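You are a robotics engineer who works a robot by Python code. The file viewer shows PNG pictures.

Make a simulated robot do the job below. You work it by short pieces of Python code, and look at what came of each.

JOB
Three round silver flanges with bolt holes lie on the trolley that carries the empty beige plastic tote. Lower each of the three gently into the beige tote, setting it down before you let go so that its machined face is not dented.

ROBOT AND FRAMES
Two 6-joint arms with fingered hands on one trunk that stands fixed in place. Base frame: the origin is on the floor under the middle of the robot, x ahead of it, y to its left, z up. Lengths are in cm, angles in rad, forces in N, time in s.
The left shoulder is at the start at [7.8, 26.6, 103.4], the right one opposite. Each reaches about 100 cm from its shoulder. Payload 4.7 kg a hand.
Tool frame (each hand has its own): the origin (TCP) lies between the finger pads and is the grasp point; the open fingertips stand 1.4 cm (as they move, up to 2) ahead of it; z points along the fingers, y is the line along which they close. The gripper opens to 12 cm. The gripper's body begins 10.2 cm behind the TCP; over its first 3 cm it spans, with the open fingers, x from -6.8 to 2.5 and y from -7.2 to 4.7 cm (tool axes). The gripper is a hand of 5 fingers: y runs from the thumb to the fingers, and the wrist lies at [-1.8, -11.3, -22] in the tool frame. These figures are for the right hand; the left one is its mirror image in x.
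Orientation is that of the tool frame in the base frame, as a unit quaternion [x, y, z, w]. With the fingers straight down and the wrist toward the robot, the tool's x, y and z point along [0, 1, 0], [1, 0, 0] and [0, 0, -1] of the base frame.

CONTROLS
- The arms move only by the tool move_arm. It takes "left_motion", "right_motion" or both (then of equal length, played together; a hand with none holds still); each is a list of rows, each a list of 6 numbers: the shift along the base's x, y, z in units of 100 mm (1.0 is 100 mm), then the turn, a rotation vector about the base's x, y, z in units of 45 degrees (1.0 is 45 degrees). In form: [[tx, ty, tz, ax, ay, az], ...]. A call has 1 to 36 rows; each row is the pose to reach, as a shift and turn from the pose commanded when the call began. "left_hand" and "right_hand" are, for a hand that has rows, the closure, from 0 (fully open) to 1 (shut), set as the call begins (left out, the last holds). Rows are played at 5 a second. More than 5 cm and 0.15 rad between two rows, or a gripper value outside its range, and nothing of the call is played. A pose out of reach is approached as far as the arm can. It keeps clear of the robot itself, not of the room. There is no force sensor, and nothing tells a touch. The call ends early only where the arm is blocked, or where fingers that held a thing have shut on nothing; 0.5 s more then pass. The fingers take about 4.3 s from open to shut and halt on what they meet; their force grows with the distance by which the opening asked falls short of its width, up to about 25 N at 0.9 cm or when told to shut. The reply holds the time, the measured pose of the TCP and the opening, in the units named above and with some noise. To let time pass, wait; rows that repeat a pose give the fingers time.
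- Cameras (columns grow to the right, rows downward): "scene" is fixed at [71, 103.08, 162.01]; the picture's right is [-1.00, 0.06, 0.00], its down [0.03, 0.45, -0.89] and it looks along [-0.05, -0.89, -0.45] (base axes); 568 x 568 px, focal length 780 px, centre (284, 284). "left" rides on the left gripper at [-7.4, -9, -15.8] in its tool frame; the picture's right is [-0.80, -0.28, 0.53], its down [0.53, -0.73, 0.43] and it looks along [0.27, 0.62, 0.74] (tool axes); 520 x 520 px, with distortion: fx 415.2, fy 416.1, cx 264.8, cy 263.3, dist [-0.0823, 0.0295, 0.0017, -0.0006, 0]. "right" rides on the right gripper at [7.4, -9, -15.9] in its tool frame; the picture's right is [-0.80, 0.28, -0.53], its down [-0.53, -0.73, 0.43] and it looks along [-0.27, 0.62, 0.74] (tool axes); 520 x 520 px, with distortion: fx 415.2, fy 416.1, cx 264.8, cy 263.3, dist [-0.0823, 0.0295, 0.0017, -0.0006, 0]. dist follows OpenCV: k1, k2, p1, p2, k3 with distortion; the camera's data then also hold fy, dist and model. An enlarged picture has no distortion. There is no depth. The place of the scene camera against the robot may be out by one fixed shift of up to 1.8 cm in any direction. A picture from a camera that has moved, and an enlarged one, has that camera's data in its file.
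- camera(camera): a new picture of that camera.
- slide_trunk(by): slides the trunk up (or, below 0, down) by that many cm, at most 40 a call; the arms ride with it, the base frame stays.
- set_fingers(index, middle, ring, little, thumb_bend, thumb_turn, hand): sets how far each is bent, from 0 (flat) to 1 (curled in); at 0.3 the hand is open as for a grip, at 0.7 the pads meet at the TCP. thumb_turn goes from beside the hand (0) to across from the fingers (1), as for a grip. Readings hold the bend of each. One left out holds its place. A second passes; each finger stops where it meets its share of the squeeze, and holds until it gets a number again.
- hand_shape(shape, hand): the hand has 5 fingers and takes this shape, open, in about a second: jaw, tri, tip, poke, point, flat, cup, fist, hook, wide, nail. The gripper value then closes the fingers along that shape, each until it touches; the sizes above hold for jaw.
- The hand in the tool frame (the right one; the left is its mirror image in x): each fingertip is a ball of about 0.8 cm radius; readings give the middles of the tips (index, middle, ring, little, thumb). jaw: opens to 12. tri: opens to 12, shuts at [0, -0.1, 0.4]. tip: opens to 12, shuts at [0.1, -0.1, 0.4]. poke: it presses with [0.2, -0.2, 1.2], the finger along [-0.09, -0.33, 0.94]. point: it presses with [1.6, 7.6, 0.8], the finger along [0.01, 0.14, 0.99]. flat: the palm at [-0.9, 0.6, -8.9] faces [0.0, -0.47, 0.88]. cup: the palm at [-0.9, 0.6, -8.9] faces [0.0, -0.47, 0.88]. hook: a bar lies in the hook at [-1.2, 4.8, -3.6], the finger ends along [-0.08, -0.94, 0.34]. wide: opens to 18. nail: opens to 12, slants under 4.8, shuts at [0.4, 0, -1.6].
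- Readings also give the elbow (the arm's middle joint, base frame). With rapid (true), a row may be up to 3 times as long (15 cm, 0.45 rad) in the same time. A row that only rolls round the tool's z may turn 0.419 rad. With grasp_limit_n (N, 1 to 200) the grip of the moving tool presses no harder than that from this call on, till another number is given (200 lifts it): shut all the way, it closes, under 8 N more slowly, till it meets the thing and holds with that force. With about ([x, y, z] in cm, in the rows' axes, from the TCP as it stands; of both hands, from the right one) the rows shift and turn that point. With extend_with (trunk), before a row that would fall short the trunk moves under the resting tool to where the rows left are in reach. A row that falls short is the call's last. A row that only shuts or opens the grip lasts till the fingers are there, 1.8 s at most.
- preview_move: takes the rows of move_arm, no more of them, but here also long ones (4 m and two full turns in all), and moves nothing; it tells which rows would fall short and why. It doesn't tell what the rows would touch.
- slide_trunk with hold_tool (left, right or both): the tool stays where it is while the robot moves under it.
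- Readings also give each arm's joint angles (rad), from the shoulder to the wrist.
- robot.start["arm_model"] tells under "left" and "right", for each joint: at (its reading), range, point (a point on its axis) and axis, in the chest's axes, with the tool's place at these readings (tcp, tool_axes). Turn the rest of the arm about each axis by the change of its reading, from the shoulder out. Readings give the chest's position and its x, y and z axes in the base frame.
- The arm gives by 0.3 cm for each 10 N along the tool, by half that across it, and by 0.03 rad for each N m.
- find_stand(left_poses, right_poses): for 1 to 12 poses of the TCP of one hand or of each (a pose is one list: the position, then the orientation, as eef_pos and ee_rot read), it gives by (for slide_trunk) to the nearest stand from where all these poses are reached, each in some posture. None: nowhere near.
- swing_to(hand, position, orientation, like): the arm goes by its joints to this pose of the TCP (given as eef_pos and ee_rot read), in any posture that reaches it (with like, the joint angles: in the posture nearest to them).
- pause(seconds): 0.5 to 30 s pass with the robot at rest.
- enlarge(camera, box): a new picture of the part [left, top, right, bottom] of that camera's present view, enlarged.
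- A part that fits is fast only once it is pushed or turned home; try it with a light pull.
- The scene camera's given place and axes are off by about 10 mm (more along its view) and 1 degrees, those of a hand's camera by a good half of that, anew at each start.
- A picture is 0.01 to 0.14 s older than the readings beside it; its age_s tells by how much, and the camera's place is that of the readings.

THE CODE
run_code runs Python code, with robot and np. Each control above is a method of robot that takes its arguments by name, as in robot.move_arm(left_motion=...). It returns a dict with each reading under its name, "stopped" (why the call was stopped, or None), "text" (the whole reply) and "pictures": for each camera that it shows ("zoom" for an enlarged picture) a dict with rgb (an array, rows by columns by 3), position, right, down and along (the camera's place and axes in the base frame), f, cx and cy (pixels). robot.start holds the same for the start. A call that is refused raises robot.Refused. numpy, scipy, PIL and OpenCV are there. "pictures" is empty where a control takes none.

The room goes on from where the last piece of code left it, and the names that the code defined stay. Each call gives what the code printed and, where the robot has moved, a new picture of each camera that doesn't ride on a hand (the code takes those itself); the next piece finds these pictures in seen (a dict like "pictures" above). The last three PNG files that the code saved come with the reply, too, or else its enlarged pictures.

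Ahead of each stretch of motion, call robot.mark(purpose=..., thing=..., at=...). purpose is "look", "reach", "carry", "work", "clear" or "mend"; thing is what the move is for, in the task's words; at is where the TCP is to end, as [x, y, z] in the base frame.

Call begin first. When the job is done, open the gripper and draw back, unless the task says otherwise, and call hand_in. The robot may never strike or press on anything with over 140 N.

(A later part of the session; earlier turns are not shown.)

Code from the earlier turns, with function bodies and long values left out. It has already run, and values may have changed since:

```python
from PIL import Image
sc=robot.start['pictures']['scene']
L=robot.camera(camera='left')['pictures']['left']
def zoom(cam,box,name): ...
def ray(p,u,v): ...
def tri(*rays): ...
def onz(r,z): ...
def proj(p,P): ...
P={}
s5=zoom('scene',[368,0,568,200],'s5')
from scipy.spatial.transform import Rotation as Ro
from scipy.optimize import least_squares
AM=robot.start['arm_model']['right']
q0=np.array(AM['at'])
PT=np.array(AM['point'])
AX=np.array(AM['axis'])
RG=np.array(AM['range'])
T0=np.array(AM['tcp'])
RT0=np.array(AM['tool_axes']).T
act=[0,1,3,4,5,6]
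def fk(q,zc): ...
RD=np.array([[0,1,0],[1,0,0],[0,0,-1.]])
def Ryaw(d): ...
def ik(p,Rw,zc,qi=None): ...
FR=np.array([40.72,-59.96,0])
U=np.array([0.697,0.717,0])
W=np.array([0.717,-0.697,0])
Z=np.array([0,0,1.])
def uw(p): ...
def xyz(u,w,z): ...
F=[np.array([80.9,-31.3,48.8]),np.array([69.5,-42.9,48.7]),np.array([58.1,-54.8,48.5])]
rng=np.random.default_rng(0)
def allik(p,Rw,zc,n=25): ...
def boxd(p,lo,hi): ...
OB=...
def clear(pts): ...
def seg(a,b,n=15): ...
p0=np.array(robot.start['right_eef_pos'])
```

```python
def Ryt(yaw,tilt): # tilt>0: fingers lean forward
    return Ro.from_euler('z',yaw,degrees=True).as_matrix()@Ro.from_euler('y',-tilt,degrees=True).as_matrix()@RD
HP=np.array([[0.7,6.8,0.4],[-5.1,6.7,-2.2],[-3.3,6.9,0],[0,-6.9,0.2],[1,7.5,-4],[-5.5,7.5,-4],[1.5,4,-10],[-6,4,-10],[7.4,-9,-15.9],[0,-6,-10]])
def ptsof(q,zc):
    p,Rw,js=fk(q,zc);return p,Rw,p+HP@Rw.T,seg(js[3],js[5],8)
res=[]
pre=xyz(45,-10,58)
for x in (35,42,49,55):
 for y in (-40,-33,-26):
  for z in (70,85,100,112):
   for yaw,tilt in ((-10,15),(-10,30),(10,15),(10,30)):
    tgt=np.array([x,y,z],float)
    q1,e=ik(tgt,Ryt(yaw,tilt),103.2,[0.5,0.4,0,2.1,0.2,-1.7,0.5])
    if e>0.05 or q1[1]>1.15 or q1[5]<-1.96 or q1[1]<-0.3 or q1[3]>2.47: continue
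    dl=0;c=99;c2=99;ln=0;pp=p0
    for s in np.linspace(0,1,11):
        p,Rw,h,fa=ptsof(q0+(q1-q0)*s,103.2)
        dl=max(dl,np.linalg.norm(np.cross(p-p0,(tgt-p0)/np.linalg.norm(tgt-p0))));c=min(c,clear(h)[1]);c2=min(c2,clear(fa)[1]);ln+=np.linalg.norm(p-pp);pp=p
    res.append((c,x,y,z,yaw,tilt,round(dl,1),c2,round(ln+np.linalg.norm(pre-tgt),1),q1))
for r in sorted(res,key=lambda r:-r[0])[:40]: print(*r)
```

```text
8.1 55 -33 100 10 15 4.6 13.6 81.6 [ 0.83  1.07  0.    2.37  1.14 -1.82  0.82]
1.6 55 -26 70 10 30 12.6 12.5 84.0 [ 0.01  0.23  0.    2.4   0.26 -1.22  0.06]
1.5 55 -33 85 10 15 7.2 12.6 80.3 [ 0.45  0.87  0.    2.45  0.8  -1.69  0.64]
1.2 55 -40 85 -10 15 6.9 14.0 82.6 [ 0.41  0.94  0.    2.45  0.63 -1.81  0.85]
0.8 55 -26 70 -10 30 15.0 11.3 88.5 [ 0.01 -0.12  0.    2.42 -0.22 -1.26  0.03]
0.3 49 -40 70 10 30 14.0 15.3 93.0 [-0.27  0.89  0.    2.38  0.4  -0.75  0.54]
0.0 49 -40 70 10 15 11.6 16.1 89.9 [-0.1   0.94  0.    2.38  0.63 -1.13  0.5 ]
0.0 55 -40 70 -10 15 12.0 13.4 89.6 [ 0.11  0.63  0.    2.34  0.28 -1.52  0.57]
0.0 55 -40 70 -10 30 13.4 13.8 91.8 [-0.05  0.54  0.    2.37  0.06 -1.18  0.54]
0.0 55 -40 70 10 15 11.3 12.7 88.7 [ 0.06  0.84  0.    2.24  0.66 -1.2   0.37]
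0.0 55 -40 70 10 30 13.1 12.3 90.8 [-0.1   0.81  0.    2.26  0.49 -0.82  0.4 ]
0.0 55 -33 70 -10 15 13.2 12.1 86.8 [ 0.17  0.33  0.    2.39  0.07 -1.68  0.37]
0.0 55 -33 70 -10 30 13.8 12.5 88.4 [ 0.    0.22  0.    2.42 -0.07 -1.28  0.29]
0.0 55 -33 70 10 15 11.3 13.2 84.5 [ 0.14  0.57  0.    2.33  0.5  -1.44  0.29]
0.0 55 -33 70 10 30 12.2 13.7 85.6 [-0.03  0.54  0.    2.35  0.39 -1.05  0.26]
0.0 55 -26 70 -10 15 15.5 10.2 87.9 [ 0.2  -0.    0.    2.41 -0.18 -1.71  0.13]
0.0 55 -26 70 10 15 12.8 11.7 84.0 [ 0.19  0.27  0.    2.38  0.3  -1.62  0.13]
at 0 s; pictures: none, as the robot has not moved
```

```python
for zc in (103.2,111):
  res=[];ps=fk(q0,zc)[0]
  for x in (48,52,56,60):
   for y in (-36,-30,-24,-18):
    for z in (90,100,108,116):
     for yaw,tilt in ((-10,20),(0,10),(0,25),(15,15),(15,25)):
      tgt=np.array([x,y,z],float)
      q1,e=ik(tgt,Ryt(yaw,tilt),zc,[0.5,0.4,0,2.1,0.2,-1.7,0.5])
      if e>0.05 or q1[1]>1.15 or q1[5]<-1.96 or q1[1]<-0.3 or q1[3]>2.47: continue
      dl=0;c=99;c2=99;ln=0;pp=ps
      for s in np.linspace(0,1,11):
        p,Rw,h,fa=ptsof(q0+(q1-q0)*s,zc)
        dl=max(dl,np.linalg.norm(np.cross(p-ps,(tgt-ps)/np.linalg.norm(tgt-ps))));c=min(c,clear(h)[1]);c2=min(c2,clear(fa)[1]);ln+=np.linalg.norm(p-pp);pp=p
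      res.append((c,x,y,z,yaw,tilt,round(dl,1),c2,round(ln+np.linalg.norm(pre-tgt),1),q1))
  print(zc)
  for r in sorted(res,key=lambda r:-r[0])[:14]: print(*r)
for zc in (111,121):
  for yaw in (-44,-28):
    print(zc,yaw)
    for w in (13,18,23,27):
        row=[]
        for u in (37,43,50):
            q,e=ik(xyz(u,w,83.5),Ryaw(yaw),zc,[0.8,0.4,0,1.2,0,-1.5,0.6]);js=fk(q,zc)[2]
            row.append((round(e,1),clear(seg(js[3],js[5]))[1],clear(js[3])[1]))
        print(w,[tuple(map(float,r)) for r in row])
```

```text
103.2
23.8 56 -30 116 15 25 4.6 22.2 91.1 [ 1.19  1.07  0.    2.22  1.24 -1.86  0.78]
21.9 60 -30 116 15 25 5.0 20.5 94.4 [ 1.19  0.98  0.    2.12  1.13 -1.87  0.66]
21.3 60 -36 116 15 15 4.2 22.5 93.5 [ 1.2   1.07  0.    1.93  1.27 -1.92  0.53]
17.3 52 -30 108 15 15 4.4 19.3 83.2 [ 1.08  1.08  0.    2.34  1.35 -1.92  0.88]
17.2 56 -30 108 15 25 4.6 16.8 85.7 [ 0.98  1.09  0.    2.36  1.16 -1.74  0.81]
16.0 60 -30 108 15 25 5.0 14.3 88.6 [ 0.99  0.98  0.    2.25  1.07 -1.76  0.69]
14.6 60 -36 108 15 15 3.8 17.5 87.8 [ 0.99  1.1   0.    2.07  1.24 -1.77  0.57]
14.1 60 -36 108 0 25 4.4 15.4 88.2 [ 0.96  1.05  0.    2.27  0.94 -1.87  0.8 ]
11.2 52 -30 100 15 15 4.9 13.7 80.3 [ 0.86  1.06  0.    2.46  1.22 -1.83  0.87]
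11.0 60 -24 100 15 25 7.9 8.5 87.9 [ 0.89  0.66  0.    2.39  0.78 -1.94  0.61]
10.1 56 -30 100 15 25 5.3 11.9 82.3 [ 0.76  1.04  0.    2.45  1.01 -1.65  0.79]
9.1 56 -30 100 15 15 5.4 10.9 82.4 [ 0.88  0.95  0.    2.35  1.12 -1.87  0.74]
8.7 60 -30 100 15 25 5.5 9.0 84.7 [ 0.78  0.93  0.    2.34  0.94 -1.67  0.66]
7.7 60 -36 100 0 25 4.8 10.8 84.6 [ 0.76  1.01  0.    2.36  0.81 -1.78  0.8 ]
111
24.5 52 -30 116 15 15 4.3 27.1 90.8 [ 1.09  1.08  0.    2.34  1.36 -1.93  0.88]
23.8 56 -30 116 15 25 4.6 24.5 93.3 [ 0.98  1.09  0.    2.35  1.16 -1.74  0.81]
21.9 60 -30 116 15 25 5.0 22.1 96.4 [ 0.99  0.98  0.    2.25  1.07 -1.77  0.69]
21.3 60 -36 116 15 15 3.8 25.2 95.4 [ 0.99  1.1   0.    2.07  1.25 -1.77  0.57]
20.6 60 -36 116 0 25 4.4 23.2 95.7 [ 0.97  1.05  0.    2.27  0.94 -1.87  0.8 ]
17.7 60 -24 108 15 25 7.9 13.8 95.8 [ 0.9   0.66  0.    2.39  0.78 -1.94  0.62]
17.3 52 -30 108 15 15 4.9 21.2 87.7 [ 0.87  1.06  0.    2.46  1.23 -1.83  0.87]
17.2 56 -30 108 15 25 5.3 18.7 89.9 [ 0.77  1.04  0.    2.45  1.02 -1.65  0.79]
16.1 56 -36 108 0 25 4.5 21.7 89.3 [ 0.73  1.13  0.    2.47  0.91 -1.75  0.93]
16.0 56 -30 108 15 15 5.4 18.4 90.0 [ 0.88  0.95  0.    2.35  1.13 -1.87  0.74]
16.0 60 -30 108 15 25 5.5 15.9 92.4 [ 0.79  0.94  0.    2.34  0.95 -1.68  0.66]
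15.2 60 -30 108 15 15 5.9 16.9 92.7 [ 0.9   0.87  0.    2.24  1.03 -1.89  0.62]
14.9 52 -36 108 0 10 4.0 23.8 86.9 [ 0.86  1.15  0.    2.4   1.21 -1.96  0.99]
14.6 60 -36 108 15 15 4.2 20.9 91.7 [ 0.79  1.09  0.    2.17  1.16 -1.65  0.57]
111 -44
13 [(0.0, 7.3, 13.9), (0.0, 7.9, 15.4), (0.0, 8.8, 17.9)]
18 [(0.0, 5.6, 13.1), (0.0, 6.1, 15.0), (0.0, 7.8, 16.9)]
23 [(0.0, 5.6, 13.7), (0.0, 6.0, 16.3), (0.0, 9.3, 16.7)]
27 [(0.0, 6.5, 15.6), (0.0, 7.9, 15.5), (1.6, 11.6, 19.9)]
111 -28
13 [(0.0, 7.4, 13.0), (0.0, 7.1, 14.4), (0.0, 8.0, 16.6)]
18 [(0.0, 6.5, 12.3), (0.0, 5.4, 13.9), (0.0, 6.9, 16.8)]
23 [(0.0, 6.8, 13.0), (0.0, 5.6, 15.2), (0.0, 8.0, 15.6)]
27 [(0.0, 7.6, 14.9), (0.0, 7.3, 15.9), (0.7, 11.9, 19.4)]
121 -44
13 [(0.0, 9.1, 19.1), (0.0, 9.5, 20.6), (0.0, 10.2, 21.6)]
18 [(0.0, 7.9, 18.6), (0.0, 8.5, 20.6), (0.0, 10.0, 20.0)]
23 [(0.0, 8.3, 19.7), (0.0, 9.3, 19.3), (0.3, 12.3, 24.1)]
27 [(0.0, 9.6, 20.2), (0.0, 12.2, 20.8), (2.9, 12.7, 23.6)]
121 -28
13 [(0.0, 8.8, 18.4), (0.0, 9.0, 19.6), (0.0, 9.6, 21.6)]
18 [(0.0, 8.2, 18.0), (0.0, 8.0, 19.6), (0.0, 9.4, 19.6)]
23 [(0.0, 8.7, 19.0), (0.0, 8.8, 19.8), (0.0, 11.5, 20.6)]
27 [(0.0, 9.8, 21.2), (0.0, 11.3, 19.9), (2.1, 13.1, 23.2)]
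at 0 s; pictures: none, as the robot has not moved
```

```python
from scipy.interpolate import PchipInterpolator, CubicSpline
def mkpath(wps,vmax=3.8,acc=1.0,vend=None,dec=None):
    """wps: rows [u,w,z,yaw,tilt] in the trolley frame -> samples at 5 Hz, eased in and out"""
    wps=np.array(wps,float);wt=np.array([1,1,1,0.5,0.5]);dec=dec or acc
    s=np.r_[0,np.cumsum(np.linalg.norm(np.diff(wps,axis=0)*wt,axis=1))]
    f=PchipInterpolator(s,wps);ss=np.linspace(0,s[-1],2000);D=f(ss)
    a=np.r_[0,np.cumsum(np.linalg.norm(np.diff(D,axis=0)*wt,axis=1))];am=(a[1:]+a[:-1])/2
    v=np.minimum(np.minimum(np.sqrt(2*acc*am),np.sqrt(2*dec*(a[-1]-am))),vmax)
    t=np.r_[0,np.cumsum(np.diff(a)/v)];n=int(np.ceil(t[-1]))
    return f(np.interp(np.linspace(0,t[-1],n+1)[1:],t,ss))
def pose(w): return xyz(*w[:3]),Ryt(w[3],w[4])
HP2=np.array([[0.7,4.3,1],[-1.3,4.3,1],[0,-4.3,1],[-5.1,6.7,-2.2],[-3.3,6.9,0],[1,6.5,-4],[-5.5,7.5,-4],[1.5,4,-10],[-6,4,-10],[0,-6,-10]])
ang=np.linspace(0,2*np.pi,12,endpoint=False);FLP=np.c_[4*np.cos(ang),4*np.sin(ang),np.full(12,3.2)]
def check(path,zc,q,held=False,every=1):
    for i,w in enumerate(path):
        p,Rw=pose(w);q,e=ik(p,Rw,zc,q);js=fk(q,zc)[2]
        if i%every==0 or i==len(path)-1 or e>0.05:
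            print(i,w.round(1),'ERR%.1f'%e if e>0.05 else '',q[act],'hand',*clear(p+HP2@Rw.T),'cam',*clear(p+Rw@[7.4,-9,-15.9]),'arm',*clear(seg(js[3],js[5])),*(('fl',*clear(p+FLP@Rw.T)) if held else ()))
    return q
def rows(path,w0):
    p0,R0=pose(w0);out=[]
    for w in path:
        p,Rw=pose(w);out.append([float(x) for x in np.r_[(p-p0)/10,Ro.from_matrix(Rw@R0.T).as_rotvec()/(np.pi/4)]])
    return out
SW=np.r_[uw([55,-29,108]),12,19];print(SW)
qs,e=ik(*pose(SW),103.2,[0.5,0.4,0,2.1,0.2,-1.7,0.5]);print(qs,e)
path=mkpath([SW,[35,-12.5,86,6,18],[40,-12,66,-14,9],[44.5,-7,57.5,-30,0]])
check(path,103.2,qs)
print(uw(np.array(F)))
```

```text
[ 32.15 -11.34 108.    12.    19.  ]
[ 1.08  0.97  0.    2.34  1.18 -1.99  0.86] 7.409748326626835e-09
0 [ 32.2 -11.4 107.4  12.   19. ]  [ 1.07  0.97  2.35  1.17 -1.99  0.86] hand handle 16.5 cam handle 37.1 arm postR 16.4
1 [ 32.3 -11.5 106.   11.9  19. ]  [ 1.04  0.95  2.37  1.14 -1.98  0.86] hand handle 15.2 cam handle 36.2 arm postR 15.1
2 [ 32.6 -11.7 103.5  11.7  19. ]  [ 0.98  0.92  2.41  1.09 -1.98  0.85] hand handle 13.3 cam handle 34.9 arm postR 12.9
3 [ 32.9 -11.9 100.2  11.1  18.9]  [ 0.91  0.86  2.45  1.01 -2.    0.83] hand handle 10.8 cam handle 33.2 arm postR 9.8
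4 [ 33.4 -12.2  96.5  10.1  18.7] ERR0.2 [ 0.82  0.79  2.49  0.9  -2.01  0.78] hand handle 8.9 cam handle 31.7 arm postR 7.7
5 [ 33.9 -12.3  92.9   8.9  18.5] ERR0.4 [ 0.73  0.7   2.51  0.77 -2.01  0.71] hand handle 7.5 cam handle 30.5 arm postR 8.8
6 [ 34.4 -12.5  89.3   7.4  18.3] ERR0.6 [ 0.65  0.6   2.51  0.63 -2.01  0.61] hand handle 6.8 cam handle 29.7 arm postR 12.0
7 [ 35.  -12.5  85.7   5.9  18. ] ERR0.3 [ 0.57  0.47  2.51  0.46 -2.01  0.48] hand handle 6.9 cam handle 29.3 arm postR 16.4
8 [ 35.7 -12.5  82.2   3.8  17.3]  [ 0.5   0.35  2.49  0.29 -1.99  0.35] hand toplip 5.4 cam toplip 29.0 arm postR 21.2
9 [ 36.4 -12.4  78.9   1.1  16.3]  [ 0.44  0.24  2.45  0.15 -1.93  0.25] hand toplip 4.3 cam toplip 27.9 arm toplip 24.1
10 [ 37.1 -12.4  75.7  -2.   14.9]  [ 0.38  0.13  2.4   0.02 -1.87  0.18] hand toplip 3.9 cam toplip 27.1 arm toplip 25.1
11 [ 37.9 -12.3  72.6  -5.4  13.2]  [ 0.34  0.05  2.34 -0.1  -1.8   0.14] hand toplip 3.8 cam toplip 26.5 arm toplip 24.8
12 [ 38.8 -12.2  69.6  -9.1  11.4]  [ 0.31 -0.03  2.27 -0.2  -1.73  0.13] hand toplip 5.3 cam toplip 26.0 arm toplip 24.3
13 [ 39.7 -12.   66.7 -13.    9.5]  [ 0.29 -0.08  2.19 -0.29 -1.66  0.16] hand toplip 7.0 cam toplip 25.5 arm toplip 23.8
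14 [ 40.8 -11.6  64.  -17.    7.5]  [ 0.29 -0.11  2.1  -0.36 -1.61  0.22] hand toplip 7.7 cam toplip 24.6 arm toplip 23.2
15 [ 41.9 -10.4  61.7 -21.1   5.2]  [ 0.31 -0.11  1.99 -0.39 -1.59  0.31] hand toplip 8.6 cam toplip 22.8 arm toplip 21.8
16 [ 43.   -9.   59.8 -24.8   3. ]  [ 0.35 -0.09  1.88 -0.41 -1.58  0.4 ] hand toplip 9.7 cam toplip 20.9 arm toplip 20.0
17 [ 43.8  -7.9  58.5 -27.6   1.4]  [ 0.38 -0.07  1.8  -0.41 -1.58  0.48] hand midlip 8.8 cam toplip 19.4 arm toplip 18.6
18 [ 44.3  -7.3  57.8 -29.4   0.4]  [ 0.4  -0.06  1.75 -0.41 -1.58  0.52] hand midlip 7.8 cam toplip 18.5 arm toplip 17.7
19 [ 44.5  -7.   57.5 -30.   -0. ]  [ 0.41 -0.06  1.73 -0.41 -1.58  0.54] hand midlip 7.5 cam toplip 18.2 arm toplip 17.4
[[48.55  8.83 48.8 ]
 [32.29  8.74 48.7 ]
 [15.81  8.86 48.5 ]]
at 0 s; pictures: none, as the robot has not moved
```

```python
from scipy.optimize import minimize
import time
AXn=AX/np.maximum(np.linalg.norm(AX,axis=1,keepdims=True),1e-9)
def fkv(Q,zc):
    n=len(Q);Rm=np.tile(np.eye(3),(n,1,1));t=np.tile([0,0,float(zc)],(n,1));js={}
    for k,i in enumerate(act):
        js[i]=Rm@PT[i]+t
        Ri=Ro.from_rotvec(np.outer(Q[:,k]-q0[i],AXn[i])).as_matrix()
        t=np.einsum('nij,nj->ni',Rm,PT[i]-Ri@PT[i])+t;Rm=Rm@Ri
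    return Rm@T0+t,Rm@RT0,js[3],js[5]
LO=np.array([v[0] for v in OB.values()]);HI=np.array([v[1] for v in OB.values()])
def dist(pts):
    q=uw(pts)[...,None,:];return np.linalg.norm(np.maximum(np.maximum(LO-q,q-HI),0),axis=-1).min(-1)
def metrics(Q,zc,H):
    p,Rw,el,wr=fkv(Q,zc)
    h=p[:,None]+np.einsum('nij,kj->nki',Rw,H)
    fa=el[:,None]+np.linspace(0,1,7)[None,:,None]*(wr-el)[:,None]
    return p,Rw,dist(h).min(1),dist(el),dist(fa).min(1)
def bez(C,n):
    from math import comb
    m=len(C)-1;s=np.linspace(0,1,n)[:,None]
    return sum(comb(m,k)*s**k*(1-s)**(m-k)*C[k] for k in range(m+1))
PRE=np.array([44.5,-7,57.5,-30,0]);qe=ik(*pose(PRE),103.2,[0.4,0,0,1.7,-0.4,-1.6,0.5])[0][act]
def mk(x):
    C=x.reshape(3,6);return np.r_[bez([q0[act],C[0]],12),bez([C[0],C[1],C[2],qe],16)[1:]]
def cost(x):
    p,Rw,dh,de,df=metrics(mk(x),103.2,HP)
    a=Ro.from_matrix(Rw[1:]@Rw[:-1].transpose(0,2,1)).magnitude().sum()
    return np.linalg.norm(np.diff(p,axis=0),axis=1).sum()+15*a+(np.maximum(8-dh,0)**2).sum()+(np.maximum(13-de,0)**2).sum()+(np.maximum(11-df,0)**2).sum()+0.5*(np.diff(p[11:],2,axis=0)**2).sum()
bd=[(RG[i,0]+0.07,RG[i,1]-0.05) for i in act];b0=list(bd);b0[1]=(-0.3,1.1)
sols=[]
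for s0 in ([1.1,0.4,2.3,0.5,-1.9,0.5],[0.55,1.1,2.45,1.1,-1.9,0.8]):
    s0=np.array(s0);x=np.r_[s0,s0+(qe-s0)/3,s0+2*(qe-s0)/3]
    r=minimize(cost,x,bounds=b0+bd+bd,method='L-BFGS-B',options=dict(maxiter=120));sols.append(r.x)
    print(r.fun,r.x[:6]);Q=mk(r.x);p,Rw,dh,de,df=metrics(Q,103.2,HP)
    for i in range(1,len(Q),2): print(i,p[i],uw(p[i]),Ro.from_matrix(Rw[i]@RD.T).as_euler('ZYX',degrees=True).round(0),np.array([dh[i],de[i],df[i]]).round(1))
```

```text
129.22642093267694 [ 1.1   0.51  1.96  0.89 -1.94  0.74]
1 [ 33.52 -42.44 120.63] [  7.54 -17.38 120.63] [ 3. -2.  0.] [33.9 49.6 49.6]
3 [ 42.42 -41.76 118.37] [ 14.24 -11.47 118.37] [ 7. -6.  3.] [27.3 39.  39. ]
5 [ 50.84 -38.57 115.4 ] [ 22.39  -7.65 115.4 ] [ 9. -9.  6.] [21.7 28.6 28.6]
7 [ 58.09 -33.03 111.94] [ 31.41  -6.32 111.94] [ 11. -11.  10.] [17.9 20.  20. ]
9 [ 63.55 -25.46 108.25] [ 40.65  -7.68 108.25] [ 11. -12.  15.] [14.4 14.4 14.4]
11 [ 66.72 -16.27 104.65] [ 49.45 -11.81 104.65] [ 10. -12.  20.] [12.5 12.3 12.3]
13 [ 66.14 -13.57  95.41] [ 50.98 -14.11  95.41] [ 10. -11.  20.] [ 8.  14.2 14.2]
15 [ 64.47 -12.2   87.89] [ 50.79 -16.26  87.89] [  9. -11.  20.] [ 9.3 20.4 19.5]
17 [ 62.8  -12.06  81.69] [ 49.74 -17.56  81.69] [  6. -10.  19.] [ 8.  27.3 22.9]
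19 [ 61.8  -12.95  76.2 ] [ 48.4  -17.66  76.2 ] [ 2. -8. 17.] [ 7.9 33.  23.7]
21 [ 61.76 -14.72  70.86] [ 47.1  -16.44  70.86] [-3. -5. 15.] [ 8.3 36.3 22.7]
23 [ 62.83 -17.32  65.4 ] [ 45.98 -13.86  65.4 ] [-12.  -2.  10.] [ 7.9 38.  20.9]
25 [ 65.09 -20.91  59.96] [44.99 -9.75 59.96] [-23.   1.   4.] [10.1 38.1 18.8]
360.2165978107805 [ 0.7   1.1   2.46  0.35 -1.94  1.27]
1 [ 33.31 -43.62 119.74] [  6.55 -16.7  119.74] [-3. -2. -3.] [33.4 51.4 51.4]
3 [ 41.15 -46.1  116.43] [ 10.24  -9.35 116.43] [-9. -9. -6.] [26.9 44.5 44.5]
5 [ 48.01 -47.16 113.35] [ 14.25  -3.69 113.35] [-14. -17.  -5.] [22.4 37.1 37.1]
7 [ 53.5  -47.09 110.63] [ 18.13   0.19 110.63] [-21. -26.  -1.] [19.5 29.3 29.3]
9 [ 57.28 -46.4  108.31] [ 21.26   2.43 108.31] [-32. -34.   9.] [13.9 21.5 21.5]
11 [ 59.14 -45.72 106.31] [ 23.05   3.28 106.31] [-47. -38.  25.] [ 9.9 14.1 14.1]
13 [ 58.32 -47.84  93.41] [20.96  4.17 93.41] [-44. -30.  14.] [ 6.3 14.  13.2]
15 [ 56.7  -46.61  81.03] [20.71  2.16 81.03] [-38. -18.   6.] [ 2.8 17.6 14.7]
17 [ 55.22 -42.1   70.39] [22.92 -2.05 70.39] [-31.  -5.   3.] [ 0.4 22.  15.9]
19 [ 54.84 -35.11  62.54] [27.66 -7.2  62.54] [-24.   4.   5.] [ 7.3 27.3 14.9]
21 [ 56.1  -27.43  57.78] [ 34.04 -11.65  57.78] [-17.  10.   8.] [ 7.9 32.5 16.1]
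23 [ 59.05 -21.59  55.71] [ 40.28 -13.6   55.71] [-16.  10.   8.] [ 7.5 36.3 17.5]
25 [ 63.73 -20.71  56.01] [ 44.18 -10.86  56.01] [-23.   6.   4.] [ 6.5 38.  18. ]
at 0 s; pictures: none, as the robot has not moved
```

```python
C=sols[0].reshape(3,6)
def q7(x): q=np.zeros(7);q[act]=x;return q
pS,RS,_=fk(q7(C[0]),103.2)
def show(r):
    print(r['stopped'],r['time_s'],'pos',r['right_eef_pos'],uw(r['right_eef_pos']),'eul',Ro.from_matrix(Ro.from_quat(r['right_ee_rot']).as_matrix()@RD.T).as_euler('ZYX',degrees=True),'w',r['right_width'])
    print(' q',r['right_joint angles'],'chest',r['chest position'],'bend',r['right_bend']);print(' tips',r['right_fingertips'])
robot.mark(purpose='reach',thing='first silver flange',at=[80.9,-31.3,49.1])
r=robot.hand_shape(shape='tri',hand='right');show(r)
r=robot.swing_to(hand='right',position=[float(x) for x in pS],orientation=[float(x) for x in Ro.from_matrix(RS).as_quat()],like=[float(x) for x in q7(C[0])]);show(r)
print(r['text'])
cmd=(pS.copy(),RS.copy())
```

```text
None 0.9 pos [29.46, -41.82, 121.25] [  5.16 -20.72 121.25] eul [-0.    0.08 -0.08] w 11.87
 q [1.122, 2.077, 0.0, 2.112, 2.187, -1.728, 0.782] chest [0.05, -0.03, 103.17] bend [0.31, 0.3, 0.94, 0.92, 0.31, 0.97]
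 tips [[1.02, 6.85, 0.37], [-1.12, 6.79, 0.5], [-3.03, -0.95, -6.43], [-4.32, -1.12, -6.56], [-0.07, -6.88, 0.21]]
Traceback (most recent call last):
  File "code14", line 10, in <module>
    r=robot.swing_to(hand='right',position=[float(x) for x in pS],orientation=[float(x) for x in Ro.from_matrix(RS).as_quat()],like=[float(x) for x in q7(C[0])]);show(r)
Refused: it found no way there; nothing moved
at 1 s; pictures: scene
```

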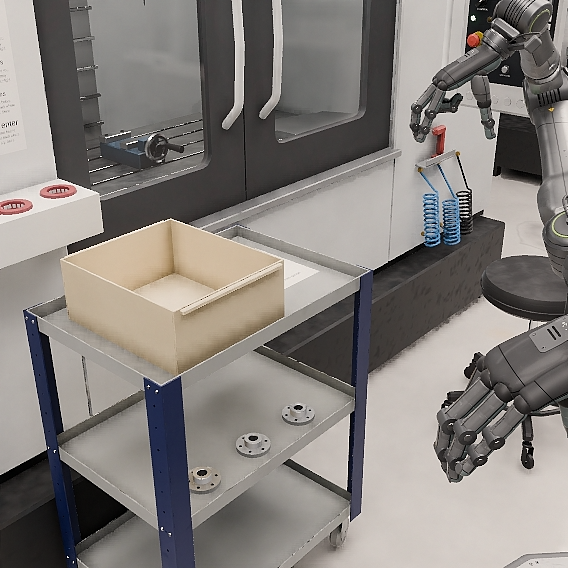

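```python
cmd=(np.array(r['right_eef_pos']),Ro.from_quat(r['right_ee_rot']).as_matrix())
def rowsPR(ps,Rs,c=None):
    c=c or cmd
    return [[float(x) for x in np.r_[(p-c[0])/10,Ro.from_matrix(Rw@c[1].T).as_rotvec()/(np.pi/4)]] for p,Rw in zip(ps,Rs)]
Q=mk(sols[0]);ps,Rs,_,_=fkv(Q,103.2)
pv=robot.preview_move(right_motion=rowsPR(ps[1:],Rs[1:]));print(pv)
pv=robot.preview_move(right_motion=rowsPR([pS],[RS]));print(pv['text'])
pv=robot.preview_move(right_motion=rowsPR([ps[-1]],[Rs[-1]]));print(pv['text'])
def P7(p,Rw): return [float(x) for x in np.r_[p,Ro.from_matrix(Rw).as_quat()]]
print(robot.find_stand(right_poses=[P7(pS,RS)])['text'])
print(robot.find_stand(right_poses=[P7(f_,Ryaw(-30)) for f_ in F]+[P7(xyz(43,20,84),Ryaw(-30))])['text'])
```

```text
{'stopped': None, 'text': 'every row is in reach\nright fingertips at the last pose, as now bent (base frame): [[73.0, -25.7, 57.2], [71.9, -27.6, 57.1], [64.3, -25.4, 64.0], [63.5, -26.4, 64.2], [60.6, -19.8, 57.4]]', 'every row is in reach': '', 'right fingertips at the last pose, as now bent (base frame)': [[73.0, -25.7, 57.2], [71.9, -27.6, 57.1], [64.3, -25.4, 64.0], [63.5, -26.4, 64.2], [60.6, -19.8, 57.4]], 'pictures': {}}
right hand would fall short: row 1 (row 1: joint 2 at its end (1 is at the shoulder); short by 29.9 cm and 0.279 rad; another posture of the arm reaches the last pose; with extend_with the robot looks for a place from which the rows are in reach)
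right fingertips at the last pose, as now bent (base frame): [[73.0, -14.1, 106.1], [73.5, -15.9, 105.3], [65.6, -21.6, 109.4], [65.7, -22.9, 109.1], [60.0, -17.4, 103.2]]
right hand would fall short: row 1 (row 1: the arm can't take that pose from this posture; short by 71.5 cm and 0.489 rad; another posture of the arm reaches the last pose; with extend_with the robot looks for a place from which the rows are in reach)
right fingertips at the last pose, as now bent (base frame): [[73.0, -25.7, 57.2], [71.9, -27.6, 57.1], [64.3, -25.4, 64.0], [63.5, -26.4, 64.2], [60.6, -19.8, 57.4]]
by: 0.0
by: -10.0
at 1 s; pictures: scene
```

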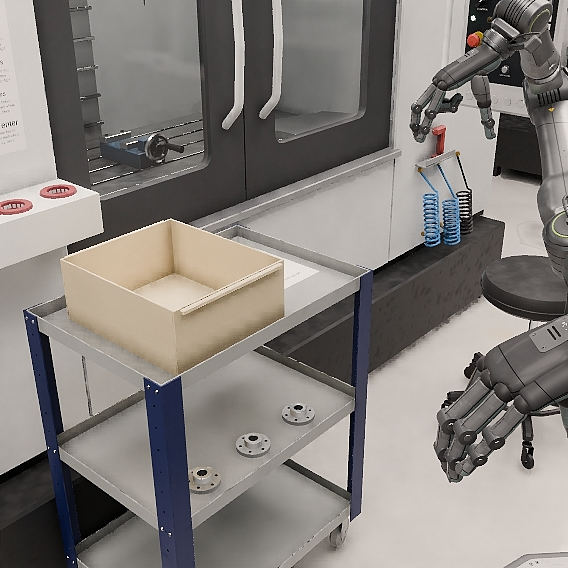

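```python
from PIL import ImageDraw
e1=zoom('scene',[268,0,568,300],'e1')
im=Image.fromarray(e1['rgb']);d=ImageDraw.Draw(im)
js=fk(np.array(r['right_joint angles']),103.17)[2]
for pnt in list(js[3:])+[cmd[0]+cmd[1]@t for t in r['right_fingertips']]:
    u,v=proj(e1,pnt);print(pnt,u,v);d.ellipse([u-3,v-3,u+3,v+3],outline='red')
im.save('e1.png')
for f_ in F: print(robot.find_stand(right_poses=[P7(f_,Ryaw(-30))])['text'])
print(robot.find_stand(right_poses=[P7(xyz(43,20,84),Ryaw(-30))])['text'])
pv=robot.preview_move(right_motion=rowsPR(list(ps[1:])+[F[0]+5*Z,F[0]],list(Rs[1:])+[Ryaw(-30)]*2));print(pv['text'])
```

```text
[  2.36 -64.23 123.19] 541.2803791120596 173.93179324163458
[  7.44 -59.04 131.36] 524.7404706790459 110.3873068416961
[ 17.77 -43.59 143.46] 495.42669964262166 13.147738948092751
[ 21.08 -43.6  139.06] 455.62311594194205 60.98008631931771
[ 36.31 -40.8  120.87] 292.1358785760777 254.56508283540387
[ 36.25 -42.94 120.74] 288.0909150746695 249.97390002464255
[ 28.52 -44.84 127.69] 364.9753520830443 176.34636884881127
[ 28.35 -46.13 127.82] 363.4642965077589 172.12816913007487
[ 22.58 -41.89 121.05] 423.51230034144504 247.70946042748108
by: -30.0
by: -10.0
by: 0.0
by: 0.0
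every row is in reach
right fingertips at the last pose, as now bent (base frame): [[87.2, -33.9, 48.5], [86.1, -35.7, 48.4], [78.5, -33.5, 55.3], [77.7, -34.5, 55.5], [74.8, -27.9, 48.7]]
at 1 s; pictures: scene, e1.png
```

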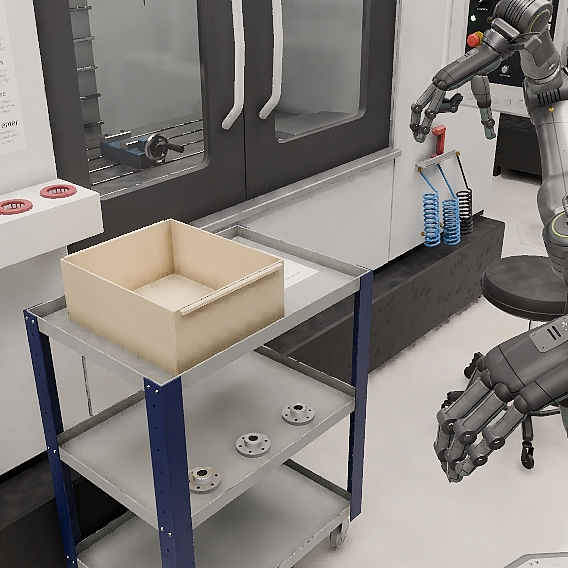

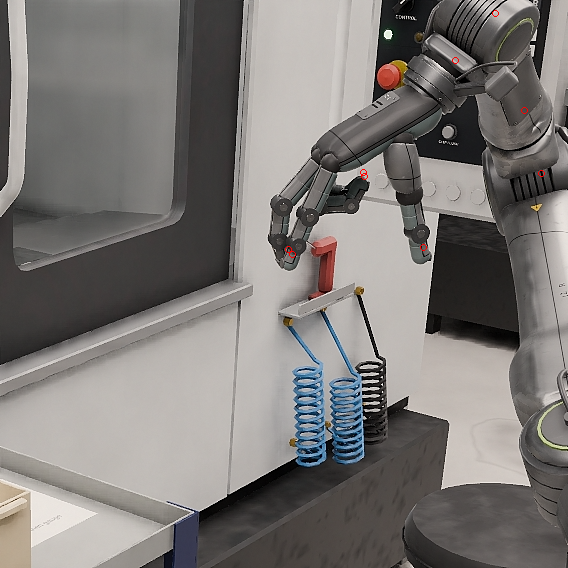

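```python
HT=np.array([[1,5,1],[-1.1,5,1],[0,-5,1],[1.5,6.5,-4],[-2,6.5,-4],[1.5,4,-10],[-6,4,-10],[-5,3,-5],[7.4,-9,-15.9],[0,-6,-10]])
qn=np.array(r['right_joint angles'])[act]
def plan(qa,qb,zc,H,nc=4,mh=8.5,me=15,mf=12,init=None,wrot=15):
    def mk(x,n=30): return bez([qa,*x.reshape(nc,6),qb],n)
    def cost(x):
        p,Rw,dh,de,df=metrics(mk(x),zc,H);Q=mk(x)
        a=Ro.from_matrix(Rw[1:]@Rw[:-1].transpose(0,2,1)).magnitude().sum()
        lim=(np.maximum(RG[act,0]+0.1-Q,0)**2).sum()+(np.maximum(Q-RG[act,1]+0.08,0)**2).sum()
        return np.linalg.norm(np.diff(p,axis=0),axis=1).sum()+wrot*a+2*(np.maximum(mh-dh,0)**2).sum()+2*(np.maximum(me-de,0)**2).sum()+(np.maximum(mf-df,0)**2).sum()+0.8*(np.diff(p,2,axis=0)**2).sum()+4000*lim
    x=np.concatenate([qa+(qb-qa)*(k+1)/(nc+1) for k in range(nc)]) if init is None else np.array(init).ravel()
    res=minimize(cost,x,method='L-BFGS-B',options=dict(maxiter=200))
    return mk(res.x,600)
def timed(Q,zc,vmax=4.2,acc=1.0,dec=None,wr=30):
    dec=dec or acc
    p,Rw,_,_=fkv(Q,zc)
    da=np.maximum(np.linalg.norm(np.diff(p,axis=0),axis=1),wr*Ro.from_matrix(Rw[1:]@Rw[:-1].transpose(0,2,1)).magnitude())
    a=np.r_[0,np.cumsum(da)];am=(a[1:]+a[:-1])/2
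    v=np.minimum(np.minimum(np.sqrt(2*acc*am),np.sqrt(2*dec*(a[-1]-am))),vmax)
    t=np.r_[0,np.cumsum(da/v)];n=int(np.ceil(t[-1]));tt=np.linspace(0,t[-1],n+1)[1:]
    return np.stack([np.interp(tt,t,Q[:,k]) for k in range(6)],1)
Qd=plan(qn,qe,103.2,HT,init=[(qn+C[0])/2,C[0],C[1],C[2]])
Q=timed(Qd,103.2);ps,Rs,dh,de,df=metrics(Q,103.2,HT)
for i in range(len(Q)): print(i,Q[i],ps[i].round(1),uw(ps[i]).round(1)[:2],Ro.from_matrix(Rs[i]@RD.T).as_euler('ZYX',degrees=True).round(0),np.array([dh[i],de[i],df[i]]).round(1))
print(robot.preview_move(right_motion=rowsPR(ps,Rs))['text'])
```

```text
0 [ 1.13  2.05  2.12  2.18 -1.73  0.8 ] [ 29.7 -41.5 121.2] [  5.5 -20.8] [ 0. -0.  1.] [37.7 54.  54. ]
1 [ 1.14  1.98  2.12  2.16 -1.73  0.84] [ 31.1 -40.8 120.7] [  7.  -20.3] [ 1. -0.  3.] [36.3 51.6 51.6]
2 [ 1.16  1.88  2.13  2.12 -1.73  0.9 ] [ 33.3 -39.5 120. ] [  9.5 -19.5] [ 3. -1.  6.] [34.2 47.9 47.9]
3 [ 1.18  1.74  2.13  2.05 -1.73  0.96] [ 36.5 -37.8 119.4] [ 12.9 -18.5] [ 5. -3. 10.] [31.7 43.  43. ]
4 [ 1.2   1.59  2.13  1.96 -1.75  1.01] [ 40.  -35.6 119. ] [ 17.  -17.5] [ 7. -5. 13.] [29.5 37.7 37.7]
5 [ 1.22  1.45  2.12  1.86 -1.77  1.05] [ 43.5 -33.3 118.7] [ 21.  -16.6] [ 9. -7. 16.] [28.  33.1 33.1]
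6 [ 1.24  1.31  2.11  1.75 -1.79  1.06] [ 46.9 -30.9 118.5] [ 25.1 -15.8] [10. -9. 18.] [27.3 29.1 29.1]
7 [ 1.25  1.18  2.1   1.63 -1.81  1.06] [ 50.1 -28.4 118.2] [ 29.2 -15.3] [ 10. -11.  20.] [26.9 26.  26. ]
8 [ 1.25  1.05  2.08  1.51 -1.84  1.05] [ 53.3 -25.7 117.6] [ 33.3 -14.9] [ 11. -13.  21.] [26.4 23.7 23.7]
9 [ 1.25  0.93  2.07  1.39 -1.86  1.03] [ 56.2 -22.8 116.8] [ 37.4 -14.7] [ 11. -15.  23.] [25.7 21.4 21.4]
10 [ 1.24  0.8   2.06  1.26 -1.87  1.  ] [ 59.  -20.  115.5] [ 41.4 -14.8] [ 11. -16.  24.] [24.8 19.1 19.1]
11 [ 1.22  0.68  2.05  1.12 -1.89  0.96] [ 61.5 -17.1 113.8] [ 45.2 -15. ] [ 10. -17.  25.] [23.5 16.2 16.2]
12 [ 1.19  0.57  2.04  0.99 -1.9   0.9 ] [ 63.6 -14.4 111.5] [ 48.7 -15.4] [ 10. -17.  25.] [22.  14.3 14.3]
13 [ 1.15  0.45  2.03  0.85 -1.91  0.84] [ 65.4 -11.8 108.7] [ 51.7 -15.9] [  9. -18.  25.] [20.3 13.9 13.9]
14 [ 1.1   0.35  2.03  0.71 -1.91  0.77] [ 66.7  -9.6 105.5] [ 54.2 -16.5] [  9. -18.  25.] [18.4 14.4 14.4]
15 [ 1.04  0.24  2.04  0.58 -1.91  0.69] [ 67.5  -7.8 101.8] [ 56.1 -17.2] [  8. -17.  24.] [16.5 16.4 16.4]
16 [ 0.97  0.15  2.05  0.46 -1.89  0.62] [67.9 -6.5 97.9] [ 57.3 -17.8] [  7. -17.  24.] [15.  19.7 19.7]
17 [ 0.89  0.07  2.06  0.34 -1.88  0.54] [67.9 -5.8 93.7] [ 57.8 -18.2] [  5. -16.  23.] [13.8 23.2 22.8]
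18 [ 0.81 -0.    2.07  0.23 -1.85  0.47] [67.6 -5.8 89.6] [ 57.6 -18.5] [  4. -15.  22.] [12.8 26.8 25.1]
19 [ 0.73 -0.06  2.08  0.14 -1.83  0.41] [67.1 -6.3 85.5] [ 56.8 -18.5] [  1. -14.  21.] [12.8 30.4 26.1]
20 [ 0.65 -0.1   2.09  0.05 -1.79  0.36] [66.4 -7.3 81.5] [ 55.6 -18.3] [ -1. -12.  19.] [12.  33.7 26. ]
21 [ 0.57 -0.13  2.09 -0.03 -1.76  0.32] [65.7 -8.8 77.7] [ 54.1 -17.8] [ -4. -10.  17.] [10.3 36.5 26. ]
22 [ 0.5  -0.15  2.08 -0.1  -1.73  0.3 ] [ 65.  -10.5  73.9] [ 52.4 -17. ] [-7. -8. 15.] [ 9.5 38.8 25.3]
23 [ 0.45 -0.16  2.05 -0.16 -1.69  0.3 ] [ 64.6 -12.5  70.3] [ 50.6 -16. ] [-10.  -6.  13.] [ 8.7 40.3 24.2]
24 [ 0.41 -0.15  2.01 -0.22 -1.66  0.33] [ 64.4 -14.8  66.8] [ 48.9 -14.5] [-14.  -4.  10.] [ 8.2 41.1 22.9]
25 [ 0.39 -0.13  1.94 -0.28 -1.63  0.37] [ 64.7 -17.2  63.4] [ 47.3 -12.6] [-19.  -2.   7.] [ 8.7 40.7 21.4]
26 [ 0.39 -0.1   1.86 -0.34 -1.61  0.43] [ 65.3 -19.6  60.7] [ 46.1 -10.5] [-23.  -1.   4.] [ 9.7 39.7 20. ]
27 [ 0.4  -0.08  1.79 -0.37 -1.59  0.49] [ 66.  -21.4  58.9] [45.2 -8.8] [-27.  -0.   2.] [ 9.2 38.6 18.7]
28 [ 0.41 -0.06  1.75 -0.4  -1.58  0.52] [ 66.5 -22.6  57.9] [44.7 -7.5] [-29.  -0.   1.] [ 7.8 37.9 17.8]
29 [ 0.41 -0.06  1.73 -0.41 -1.58  0.54] [ 66.7 -23.2  57.5] [44.5 -7. ] [-30.   0.   0.] [ 7.3 37.6 17.4]
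every row is in reach
right fingertips at the last pose, as now bent (base frame): [[73.0, -25.7, 57.2], [71.9, -27.6, 57.1], [64.3, -25.4, 64.0], [63.5, -26.4, 64.2], [60.6, -19.8, 57.4]]
at 1 s; pictures: scene
```

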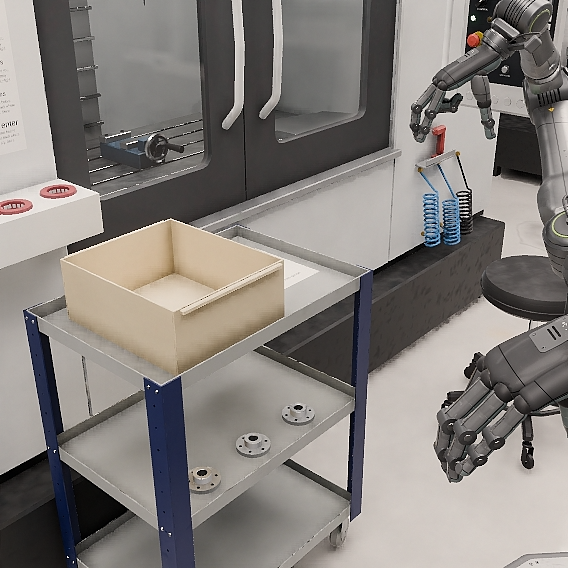

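```python
st0=r
R1=robot.camera(camera='right')['pictures']['right']
def go(ps,Rs,**k):
    global cmd,r
    r=robot.move_arm(right_motion=rowsPR(ps,Rs),**k);show(r)
    if r['stopped'] or np.linalg.norm(np.array(r['right_eef_pos'])-ps[-1])>0.8: print('!!',r['text'])
    cmd=(np.array(ps[-1]),np.array(Rs[-1]));print(' cmd',cmd[0]);return r
robot.mark(purpose='reach',thing='first silver flange',at=[80.9,-31.3,49.1])
go(ps,Rs,right_hand=0.38);st1=r
R2=robot.camera(camera='right')['pictures']['right'];Image.fromarray(R2['rgb']).save('R2.png')
s6=zoom('scene',[160,300,400,540],'s6')
```

```text
None 8.0 pos [66.69, -23.12, 57.55] [44.52 -7.06 57.55] eul [-29.74  -0.06   0.1 ] w 7.58
 q [0.403, -0.059, 0.0, 1.747, -0.403, -1.583, 0.531] chest [0.33, 0.09, 103.24] bend [0.45, 0.45, 0.95, 0.96, 0.45, 0.99]
 tips [[1.0, 4.6, 0.51], [-1.04, 4.59, 0.49], [-2.99, -0.75, -6.66], [-4.42, -1.02, -7.28], [0.06, -4.71, 0.43]]
 cmd [ 66.72 -23.17  57.5 ]
at 8 s; pictures: scene, R2.png, s6.png
```

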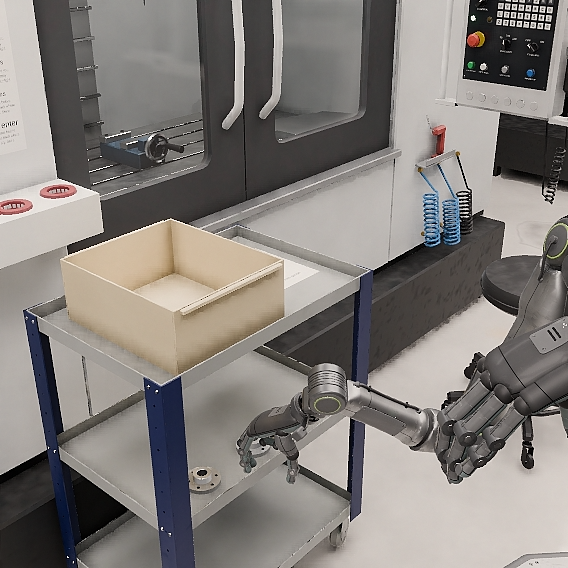

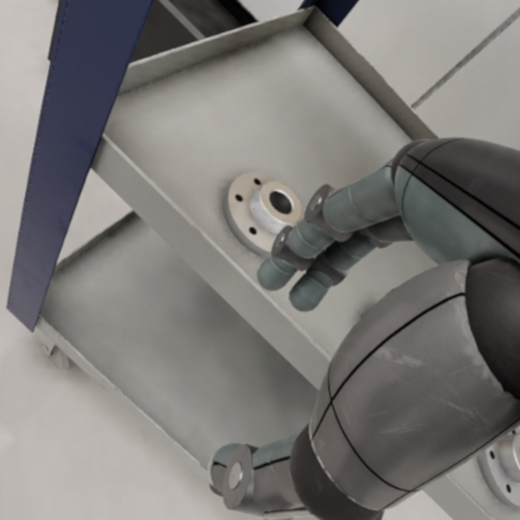

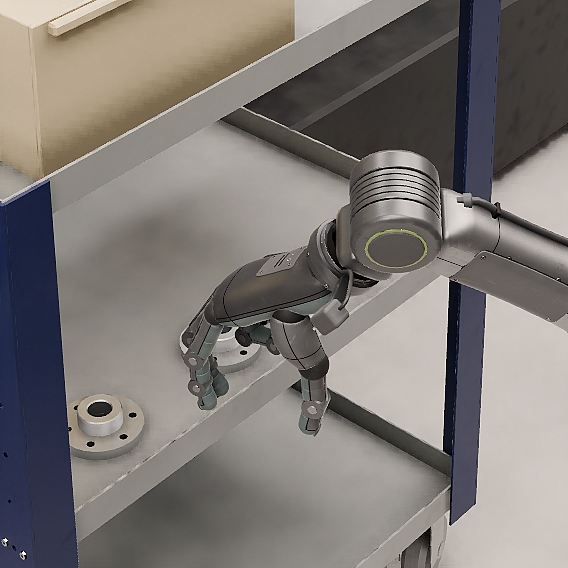

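```python
def TR(st): return np.array(st['right_eef_pos']),Ro.from_quat(st['right_ee_rot']).as_matrix()
def tipsW(st):
    p,Rw=TR(st);return p+np.array(st['right_fingertips'])@Rw.T
def overlay(z,name,pts,rad=None):
    im=Image.fromarray(z['rgb']);d=ImageDraw.Draw(im)
    for pnt in pts:
        u,v=proj(z,pnt);rr=3 if rad is None else rad*z['f']/((pnt-z['position'])@z['along']);d.ellipse([u-rr,v-rr,u+rr,v+rr],outline='red');print(name,round(u,1),round(v,1),round(rr,1))
    im.save(name+'.png')
a1=zoom('right',[200,160,360,320],'a1');overlay(a1,'a1',tipsW(r)[[0,1]],0.8)
a2=zoom('scene',[225,420,315,510],'a2');overlay(a2,'a2',tipsW(r)[[0,1,4]],0.8)
a3=zoom('right',[0,0,360,360],'a3')
```

```text
a1 227.4 356.0 48.1
a1 323.8 419.3 47.0
a2 141.9 266.3 24.5
a2 172.0 229.9 24.2
a2 410.5 331.8 24.9
at 8 s; pictures: a1.png, a2.png, a3.png
```

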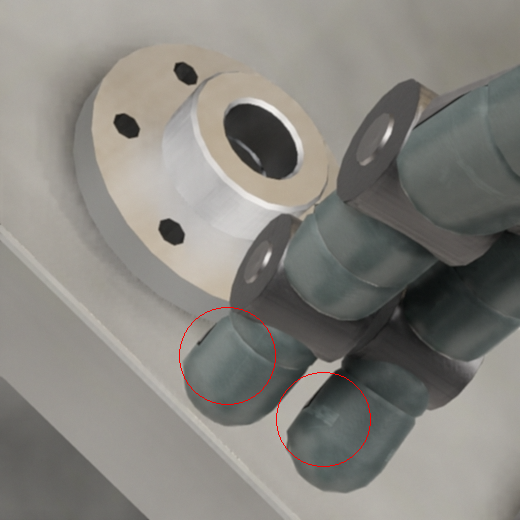

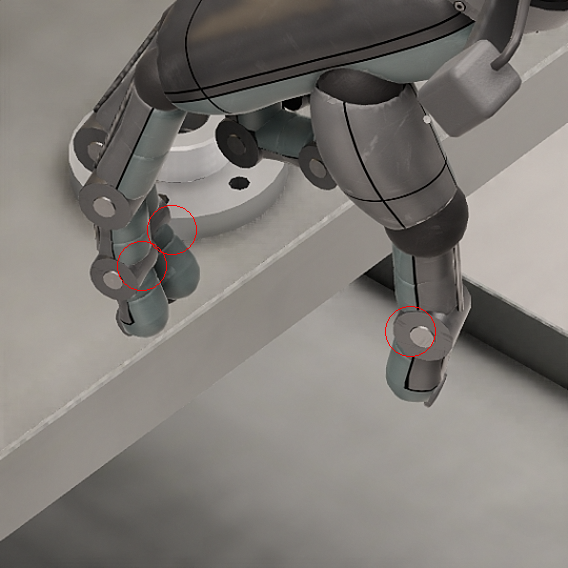

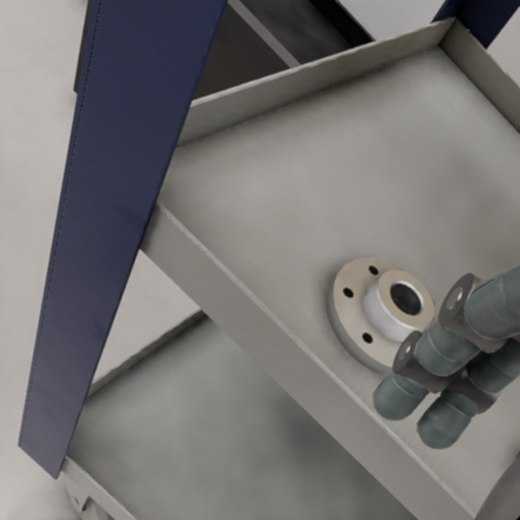

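```python
a4=zoom('right',[180,410,290,520],'a4');overlay(a4,'a4',tipsW(r)[[4]],0.8)
pl=np.array(r['left_eef_pos']);Rl=Ro.from_quat(r['left_ee_rot']).as_matrix();LT=pl+np.array(r['left_fingertips'])@Rl.T
a5=zoom('scene',[425,400,515,490],'a5');overlay(a5,'a5',LT[:4],0.8)
overlay(s5,'s5',tipsW(robot.start),0.8)
```

```text
a4 228.2 191.1 89.7
a5 112.7 295.8 49.2
a5 143.9 379.9 50.2
a5 172.8 439.1 51.6
a5 225.9 409.6 53.4
s5 153.3 381.9 11.9
s5 147.4 374.2 11.8
s5 141.2 360.7 11.6
s5 141.3 321.3 11.6
s5 352.3 373.3 11.8
at 8 s; pictures: a4.png, a5.png, s5.png
```

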